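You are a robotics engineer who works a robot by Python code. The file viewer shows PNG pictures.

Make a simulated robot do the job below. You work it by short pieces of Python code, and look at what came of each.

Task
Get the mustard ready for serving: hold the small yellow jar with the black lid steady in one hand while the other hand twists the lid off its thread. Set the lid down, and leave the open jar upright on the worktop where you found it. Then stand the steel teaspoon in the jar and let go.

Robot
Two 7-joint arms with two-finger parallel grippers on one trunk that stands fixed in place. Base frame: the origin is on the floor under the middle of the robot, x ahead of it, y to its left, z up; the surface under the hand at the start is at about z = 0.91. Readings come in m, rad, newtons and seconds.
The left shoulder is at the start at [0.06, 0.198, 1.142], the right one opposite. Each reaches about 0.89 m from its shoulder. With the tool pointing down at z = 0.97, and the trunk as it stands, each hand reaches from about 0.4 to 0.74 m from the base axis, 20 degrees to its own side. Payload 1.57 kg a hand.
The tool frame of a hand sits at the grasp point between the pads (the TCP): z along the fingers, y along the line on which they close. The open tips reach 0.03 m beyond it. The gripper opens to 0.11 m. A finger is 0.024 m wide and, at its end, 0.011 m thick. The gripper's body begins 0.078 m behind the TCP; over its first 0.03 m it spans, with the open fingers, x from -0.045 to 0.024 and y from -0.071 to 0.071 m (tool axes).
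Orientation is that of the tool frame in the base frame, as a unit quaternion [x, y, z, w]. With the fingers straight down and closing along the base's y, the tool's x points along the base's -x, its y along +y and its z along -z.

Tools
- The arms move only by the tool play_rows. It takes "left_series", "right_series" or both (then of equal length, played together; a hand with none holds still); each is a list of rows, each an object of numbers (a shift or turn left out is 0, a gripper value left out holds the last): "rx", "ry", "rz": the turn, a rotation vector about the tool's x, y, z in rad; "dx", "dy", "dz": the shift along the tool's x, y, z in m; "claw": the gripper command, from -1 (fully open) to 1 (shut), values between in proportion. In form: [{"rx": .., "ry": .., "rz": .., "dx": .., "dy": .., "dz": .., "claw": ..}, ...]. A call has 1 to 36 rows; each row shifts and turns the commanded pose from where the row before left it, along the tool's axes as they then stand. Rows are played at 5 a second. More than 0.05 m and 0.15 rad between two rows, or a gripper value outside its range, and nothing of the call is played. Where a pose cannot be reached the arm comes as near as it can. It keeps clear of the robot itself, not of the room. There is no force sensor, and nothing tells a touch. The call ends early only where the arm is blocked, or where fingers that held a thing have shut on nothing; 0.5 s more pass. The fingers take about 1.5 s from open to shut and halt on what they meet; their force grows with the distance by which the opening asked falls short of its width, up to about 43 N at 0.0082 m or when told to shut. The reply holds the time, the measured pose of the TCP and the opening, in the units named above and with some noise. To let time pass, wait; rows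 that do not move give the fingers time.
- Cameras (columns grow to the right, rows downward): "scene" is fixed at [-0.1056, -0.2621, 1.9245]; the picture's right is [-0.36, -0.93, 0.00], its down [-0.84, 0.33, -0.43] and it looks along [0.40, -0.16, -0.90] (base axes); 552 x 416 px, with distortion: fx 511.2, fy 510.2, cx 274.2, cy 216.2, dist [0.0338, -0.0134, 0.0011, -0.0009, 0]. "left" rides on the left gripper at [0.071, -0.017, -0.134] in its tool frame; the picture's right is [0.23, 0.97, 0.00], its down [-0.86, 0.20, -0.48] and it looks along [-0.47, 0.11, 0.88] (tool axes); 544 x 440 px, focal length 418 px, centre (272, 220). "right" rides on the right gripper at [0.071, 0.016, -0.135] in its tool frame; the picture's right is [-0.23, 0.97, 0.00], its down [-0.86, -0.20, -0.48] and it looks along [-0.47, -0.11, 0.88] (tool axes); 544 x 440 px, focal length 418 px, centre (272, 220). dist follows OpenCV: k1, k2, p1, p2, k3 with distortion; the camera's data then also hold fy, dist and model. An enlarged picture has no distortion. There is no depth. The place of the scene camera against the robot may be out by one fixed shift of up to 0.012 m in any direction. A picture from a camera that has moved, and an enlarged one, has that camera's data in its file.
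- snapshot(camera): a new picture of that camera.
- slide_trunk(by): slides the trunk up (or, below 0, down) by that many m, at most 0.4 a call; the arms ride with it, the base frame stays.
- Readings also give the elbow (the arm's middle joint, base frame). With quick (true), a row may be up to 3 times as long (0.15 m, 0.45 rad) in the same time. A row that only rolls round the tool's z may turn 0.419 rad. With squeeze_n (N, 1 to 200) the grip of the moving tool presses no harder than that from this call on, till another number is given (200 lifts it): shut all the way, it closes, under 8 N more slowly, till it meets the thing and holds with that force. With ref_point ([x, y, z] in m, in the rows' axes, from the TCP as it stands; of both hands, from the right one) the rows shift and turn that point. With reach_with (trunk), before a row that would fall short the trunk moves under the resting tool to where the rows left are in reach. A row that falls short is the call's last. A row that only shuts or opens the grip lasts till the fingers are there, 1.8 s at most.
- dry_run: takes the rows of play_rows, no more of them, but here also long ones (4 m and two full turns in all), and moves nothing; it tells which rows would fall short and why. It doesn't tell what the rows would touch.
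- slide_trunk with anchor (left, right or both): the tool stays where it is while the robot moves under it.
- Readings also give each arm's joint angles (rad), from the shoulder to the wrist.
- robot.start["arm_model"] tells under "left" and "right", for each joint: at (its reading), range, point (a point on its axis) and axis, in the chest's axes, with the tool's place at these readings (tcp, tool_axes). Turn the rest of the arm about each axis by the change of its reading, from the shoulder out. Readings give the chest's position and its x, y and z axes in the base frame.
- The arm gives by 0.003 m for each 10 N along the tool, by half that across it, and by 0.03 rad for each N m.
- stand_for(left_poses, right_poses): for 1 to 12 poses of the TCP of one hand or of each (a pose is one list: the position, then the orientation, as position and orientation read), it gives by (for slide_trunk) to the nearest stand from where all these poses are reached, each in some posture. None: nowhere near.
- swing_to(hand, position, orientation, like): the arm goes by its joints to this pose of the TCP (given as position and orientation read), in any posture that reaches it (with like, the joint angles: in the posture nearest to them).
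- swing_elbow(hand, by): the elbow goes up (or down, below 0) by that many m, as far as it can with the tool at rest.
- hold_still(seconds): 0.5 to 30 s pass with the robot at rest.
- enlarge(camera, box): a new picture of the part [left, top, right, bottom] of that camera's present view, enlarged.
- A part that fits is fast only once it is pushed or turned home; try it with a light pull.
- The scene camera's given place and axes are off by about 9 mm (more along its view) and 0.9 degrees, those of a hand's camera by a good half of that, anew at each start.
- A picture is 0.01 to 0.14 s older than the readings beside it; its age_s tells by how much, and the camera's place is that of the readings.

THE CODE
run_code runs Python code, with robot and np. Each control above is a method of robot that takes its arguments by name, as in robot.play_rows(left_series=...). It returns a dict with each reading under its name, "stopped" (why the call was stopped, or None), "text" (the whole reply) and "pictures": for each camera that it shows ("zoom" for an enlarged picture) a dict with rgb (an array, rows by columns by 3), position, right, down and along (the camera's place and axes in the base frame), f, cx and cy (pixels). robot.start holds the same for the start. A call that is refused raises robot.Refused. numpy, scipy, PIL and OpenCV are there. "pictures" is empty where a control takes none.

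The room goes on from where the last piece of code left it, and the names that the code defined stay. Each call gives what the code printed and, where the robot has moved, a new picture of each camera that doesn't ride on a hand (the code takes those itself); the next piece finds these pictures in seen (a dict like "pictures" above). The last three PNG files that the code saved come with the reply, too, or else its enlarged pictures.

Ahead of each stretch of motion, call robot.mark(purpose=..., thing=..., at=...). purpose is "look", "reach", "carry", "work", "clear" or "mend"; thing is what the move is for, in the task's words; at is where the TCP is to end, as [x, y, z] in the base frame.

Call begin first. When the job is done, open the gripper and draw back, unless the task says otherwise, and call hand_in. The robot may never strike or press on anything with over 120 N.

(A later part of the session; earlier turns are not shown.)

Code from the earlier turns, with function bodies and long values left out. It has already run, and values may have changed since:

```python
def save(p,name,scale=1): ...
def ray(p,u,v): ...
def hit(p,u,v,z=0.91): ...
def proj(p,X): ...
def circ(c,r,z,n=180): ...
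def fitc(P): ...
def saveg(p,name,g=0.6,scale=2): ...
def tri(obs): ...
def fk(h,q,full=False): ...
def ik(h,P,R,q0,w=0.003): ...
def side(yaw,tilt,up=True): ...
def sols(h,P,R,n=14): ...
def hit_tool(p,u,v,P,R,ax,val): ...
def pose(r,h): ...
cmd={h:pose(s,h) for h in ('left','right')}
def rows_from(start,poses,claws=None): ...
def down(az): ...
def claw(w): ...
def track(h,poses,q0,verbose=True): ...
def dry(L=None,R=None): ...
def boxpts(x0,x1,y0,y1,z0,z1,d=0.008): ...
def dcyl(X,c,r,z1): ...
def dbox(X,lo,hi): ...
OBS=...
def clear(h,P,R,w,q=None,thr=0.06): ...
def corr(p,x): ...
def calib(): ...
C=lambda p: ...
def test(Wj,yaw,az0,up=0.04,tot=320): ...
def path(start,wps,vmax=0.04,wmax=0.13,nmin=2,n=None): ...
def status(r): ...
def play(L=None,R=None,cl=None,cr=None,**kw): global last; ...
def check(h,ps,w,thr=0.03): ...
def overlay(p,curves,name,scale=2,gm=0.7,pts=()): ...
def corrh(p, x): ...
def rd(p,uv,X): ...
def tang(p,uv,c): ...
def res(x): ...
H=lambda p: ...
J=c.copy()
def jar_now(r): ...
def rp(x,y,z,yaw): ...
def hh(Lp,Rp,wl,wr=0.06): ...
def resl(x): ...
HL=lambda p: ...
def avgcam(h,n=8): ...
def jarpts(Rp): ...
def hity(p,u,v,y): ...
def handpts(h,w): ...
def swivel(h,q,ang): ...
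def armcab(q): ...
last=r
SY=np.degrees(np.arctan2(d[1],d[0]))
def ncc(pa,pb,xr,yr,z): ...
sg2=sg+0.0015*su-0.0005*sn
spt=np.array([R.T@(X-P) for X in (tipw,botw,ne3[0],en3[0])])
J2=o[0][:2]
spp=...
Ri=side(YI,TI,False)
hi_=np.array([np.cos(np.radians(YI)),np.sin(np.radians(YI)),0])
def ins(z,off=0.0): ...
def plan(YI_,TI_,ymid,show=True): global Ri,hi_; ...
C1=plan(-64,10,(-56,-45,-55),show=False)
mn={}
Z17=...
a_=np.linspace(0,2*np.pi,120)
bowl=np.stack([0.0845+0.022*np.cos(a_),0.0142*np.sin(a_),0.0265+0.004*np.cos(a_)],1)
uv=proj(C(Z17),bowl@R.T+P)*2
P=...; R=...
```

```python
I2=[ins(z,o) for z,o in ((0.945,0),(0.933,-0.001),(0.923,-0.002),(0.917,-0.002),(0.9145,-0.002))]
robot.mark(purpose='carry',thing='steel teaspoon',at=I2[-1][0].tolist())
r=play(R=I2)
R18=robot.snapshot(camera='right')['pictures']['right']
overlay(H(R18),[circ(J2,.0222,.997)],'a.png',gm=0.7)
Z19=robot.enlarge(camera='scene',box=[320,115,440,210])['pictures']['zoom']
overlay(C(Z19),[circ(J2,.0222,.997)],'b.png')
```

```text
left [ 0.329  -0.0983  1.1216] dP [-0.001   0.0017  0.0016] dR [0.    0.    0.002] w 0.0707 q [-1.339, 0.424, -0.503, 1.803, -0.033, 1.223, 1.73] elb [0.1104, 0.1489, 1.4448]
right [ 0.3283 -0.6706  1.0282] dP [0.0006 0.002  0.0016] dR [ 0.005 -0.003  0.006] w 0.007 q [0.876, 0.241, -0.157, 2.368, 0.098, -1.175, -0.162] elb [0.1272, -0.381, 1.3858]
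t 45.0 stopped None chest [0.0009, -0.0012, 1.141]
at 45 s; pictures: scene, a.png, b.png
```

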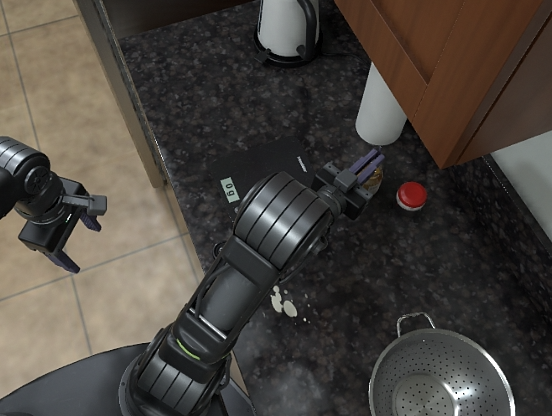

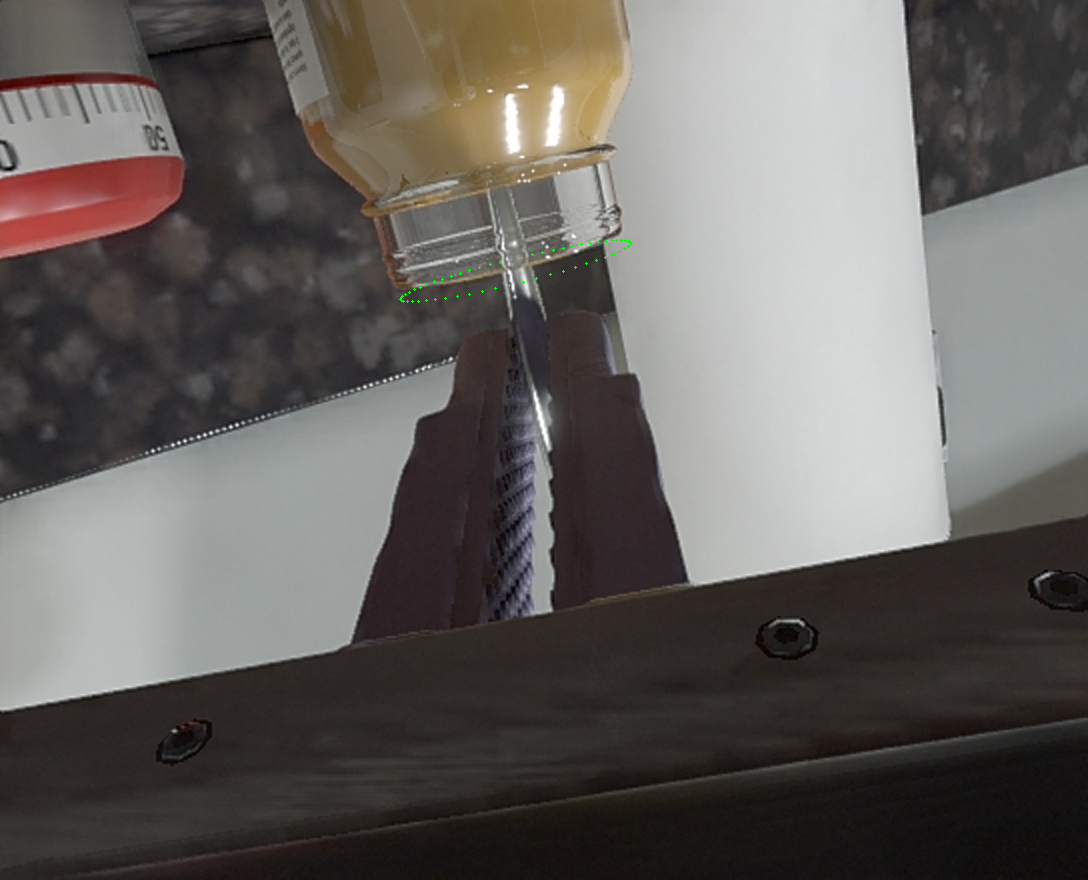

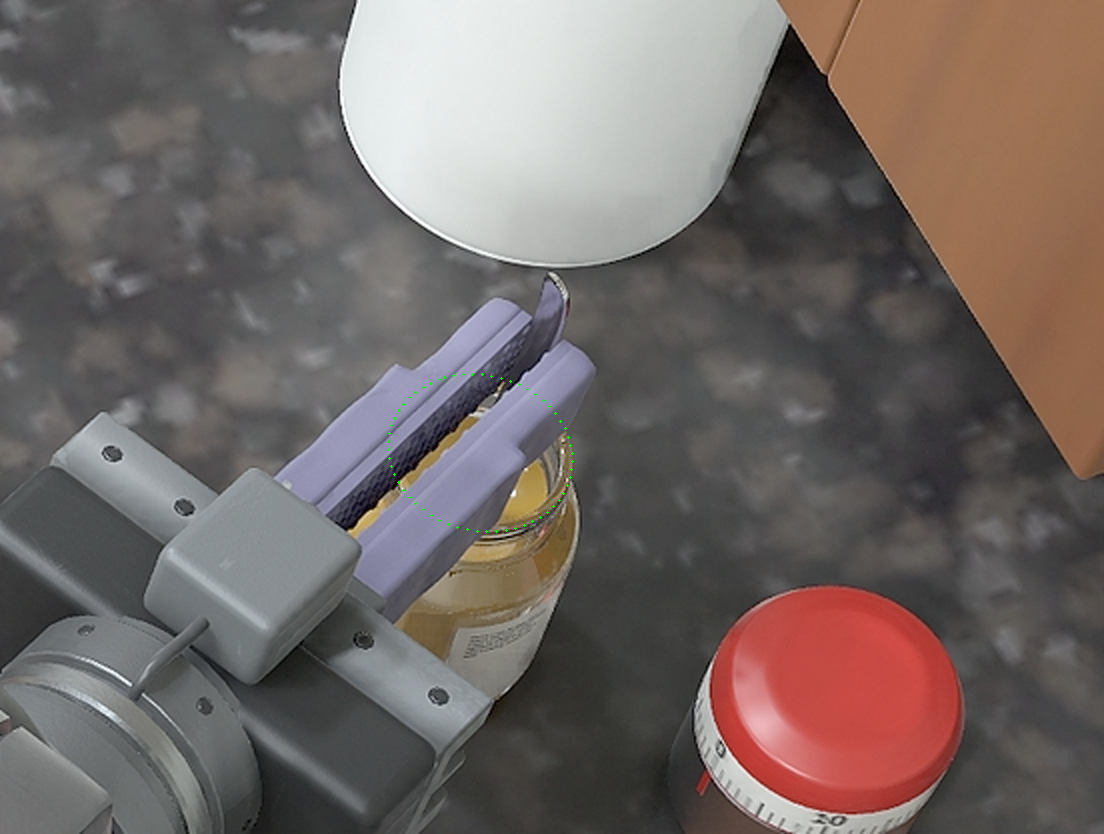

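```python
p0=cmd['right'][0]
W1=path(cmd['right'],[(p0-0.028*hi_+[0,0,0.01],side(-64,13,False)),(np.array([0.31,-0.56,1.085]),side(-56,48,False))],vmax=0.03,wmax=0.125)
check('right',W1,0.06,0.05); r=dry(R=W1)
if 'every row' in r['text']:
    robot.mark(purpose='clear',thing='steel teaspoon',at=W1[-1][0].tolist())
    r=play(R=[cmd['right']]+W1,cr=[claw(0.04),None,None]+[-1]*(len(W1)-2))
    R19=robot.snapshot(camera='right')['pictures']['right']; saveg(R19,'a.png',0.7)
    Z20=robot.enlarge(camera='scene',box=[320,115,440,210])['pictures']['zoom']
    overlay(C(Z20),[circ(J2,.0222,.997)],'b.png')
```

```text
[ 0.321 -0.661  1.031] [ 0.87  0.2  -0.16  2.41  0.11 -1.15 -0.18] {'timer': 0.047, 'jar': 0.016}
[ 0.315 -0.643  1.039] [ 0.86  0.1  -0.15  2.47  0.14 -1.07 -0.22] {'jar': 0.023}
[ 0.313 -0.624  1.048] [ 0.84 -0.04 -0.12  2.52  0.21 -0.86 -0.3 ] {'jar': 0.032}
[ 0.312 -0.606  1.056] [ 0.84 -0.17 -0.08  2.53  0.33 -0.65 -0.43] {'jar': 0.046}
[ 0.311 -0.59   1.065] [ 0.9  -0.28  0.01  2.52  0.53 -0.44 -0.61] {}
[ 0.31  -0.576  1.074] [ 1.15 -0.37  0.25  2.48  0.81 -0.21 -0.85] {}
[ 0.31  -0.565  1.081] [ 1.55 -0.49  0.57  2.43  0.8   0.06 -0.75] {}
[ 0.31  -0.56   1.085] [ 1.66 -0.54  0.64  2.4   0.76  0.19 -0.69] {}
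every row is in reach
left [ 0.3288 -0.0984  1.1217] dP [-0.0012  0.0016  0.0017] dR [0.    0.    0.002] w 0.0707 q [-1.339, 0.426, -0.503, 1.803, -0.033, 1.223, 1.73] elb [0.1124, 0.1476, 1.4442]
right [ 0.3102 -0.5568  1.0871] dP [0.0002 0.0032 0.0021] dR [0.002 0.    0.002] w 0.1098 q [1.874, -0.656, 0.766, 2.398, 1.157, 0.332, -1.023] elb [0.1363, -0.146, 1.4391]
t 48.4 stopped None chest [0.0007, -0.0005, 1.1415]
at 48 s; pictures: scene, a.png, b.png
```

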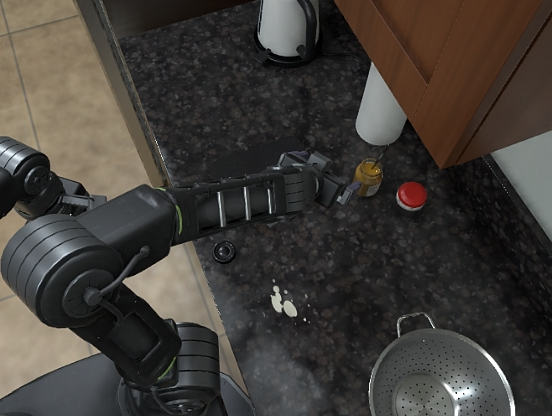

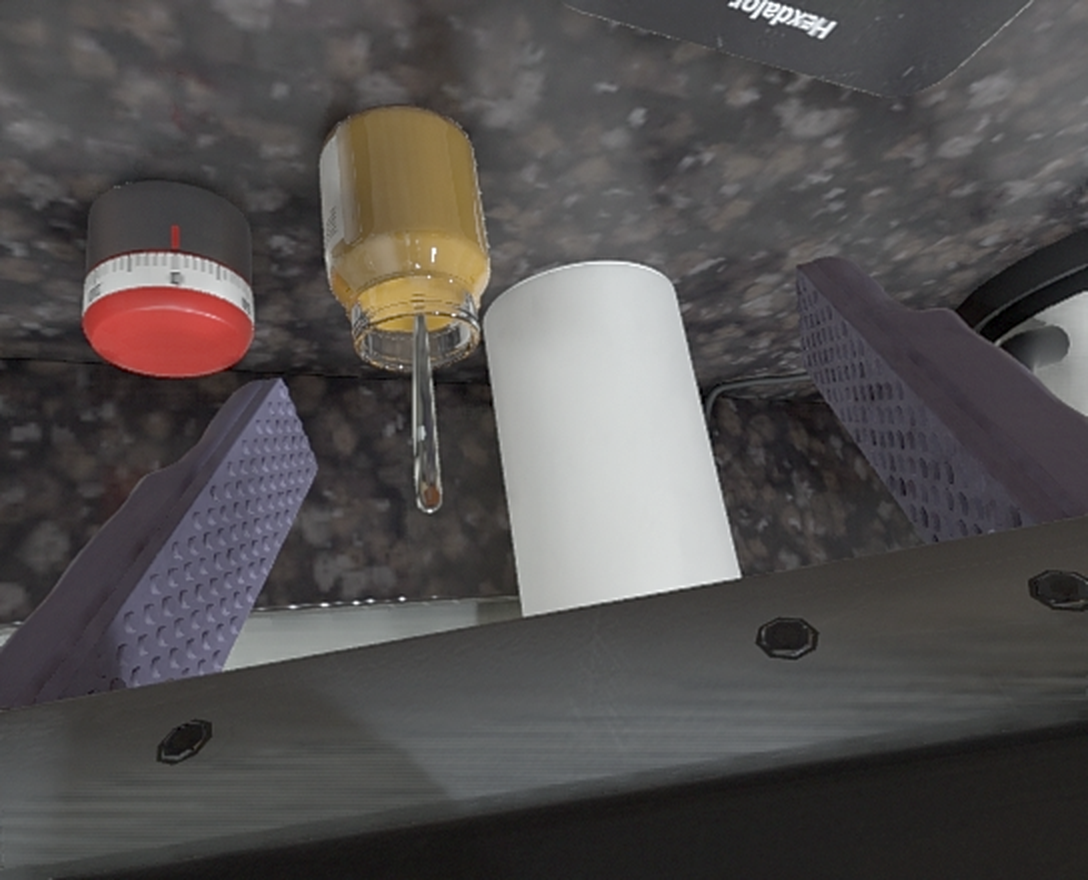

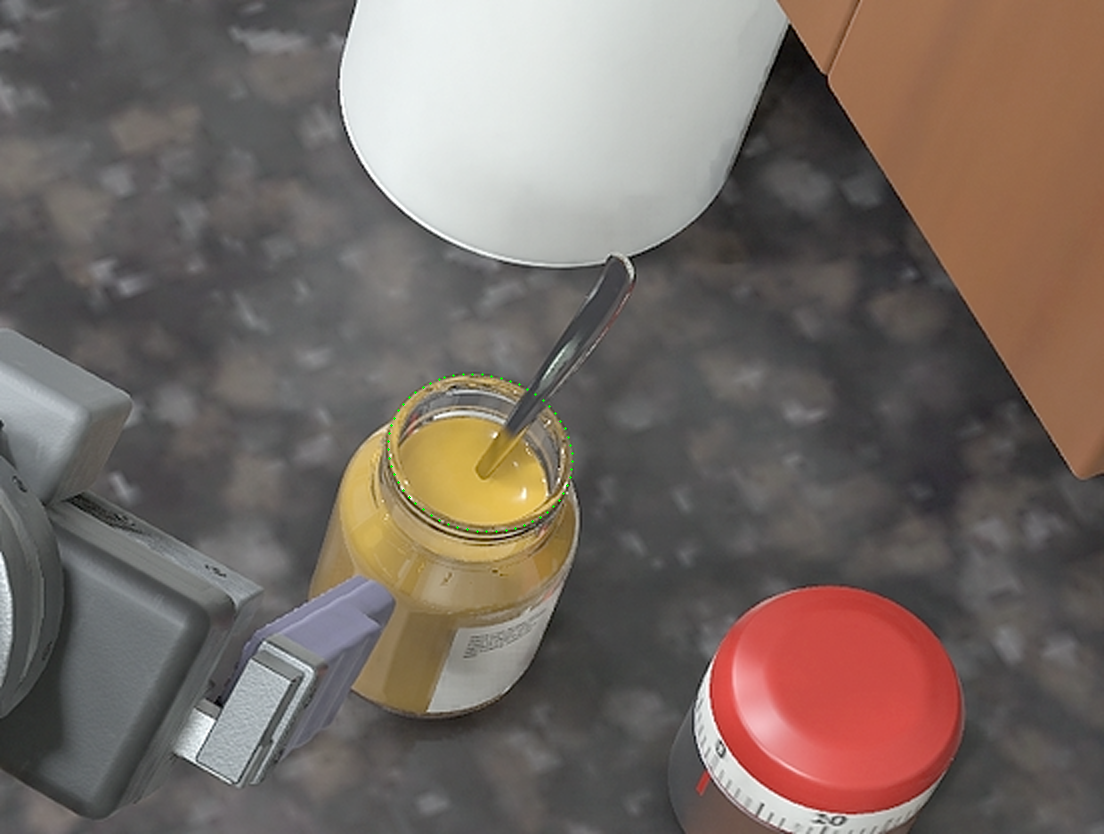

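```python
Z21=robot.enlarge(camera='scene',box=[320,115,440,210])['pictures']['zoom']; overlay(C(Z21),[circ(J,.0222,.997)],'a.png')
Z22=robot.enlarge(camera='scene',box=[185,225,305,325])['pictures']['zoom']; saveg(Z22,'b.png',0.6,1.5)
print(np.linalg.norm(J2-J), clear('right',*pose(last,'right'),0.11,last['right_joint angles'],0.15))
```

```text
0.0020371159323332552 {'timer': 0.138, 'top': 0.146, 'scale': 0.122, 'cab': 0.144, 'jar': 0.096, 'arm_cab': 0.14}
at 48 s; pictures: a.png, b.png
```

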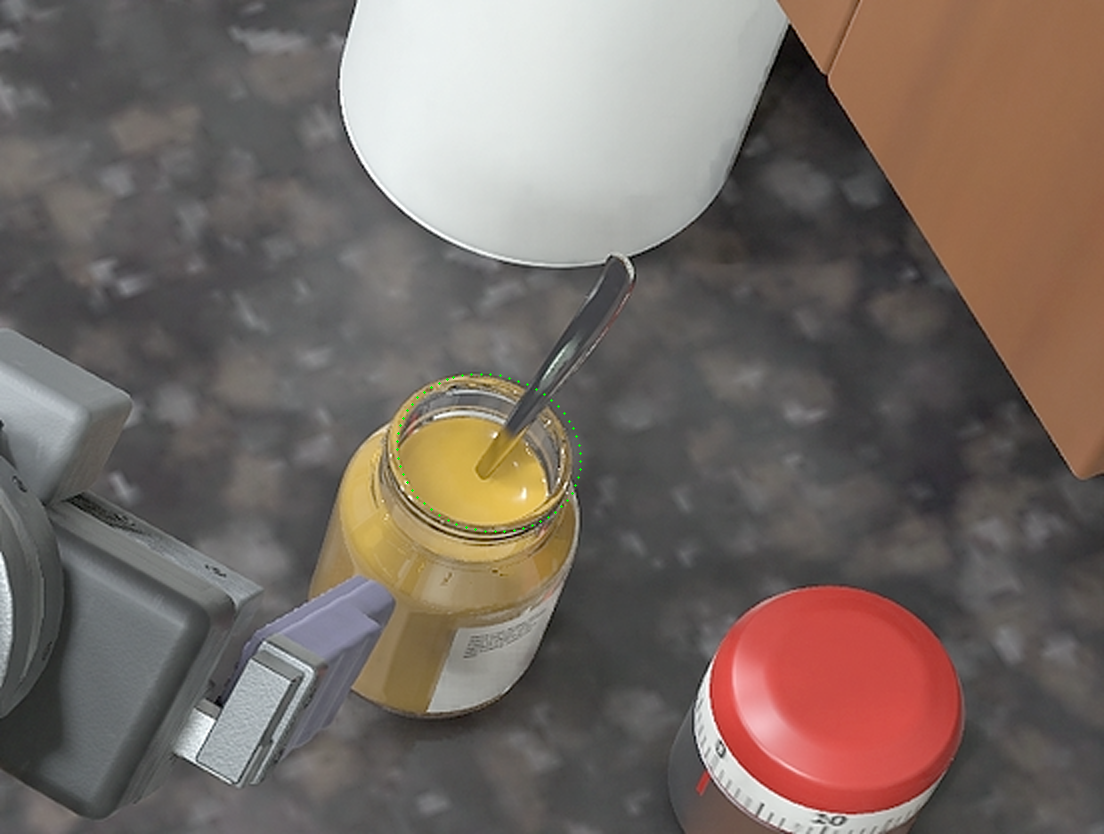

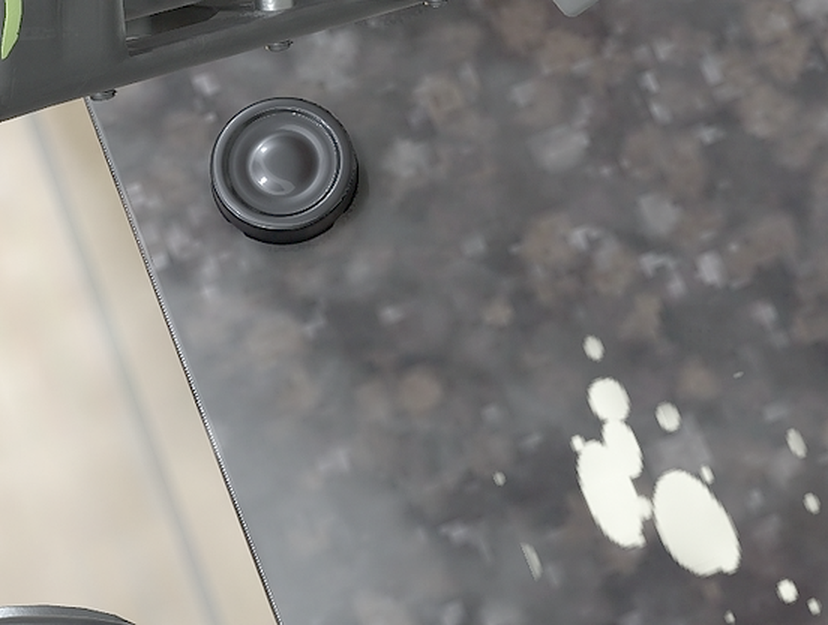

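Request:
hand_in()

```text
Handed in.
```

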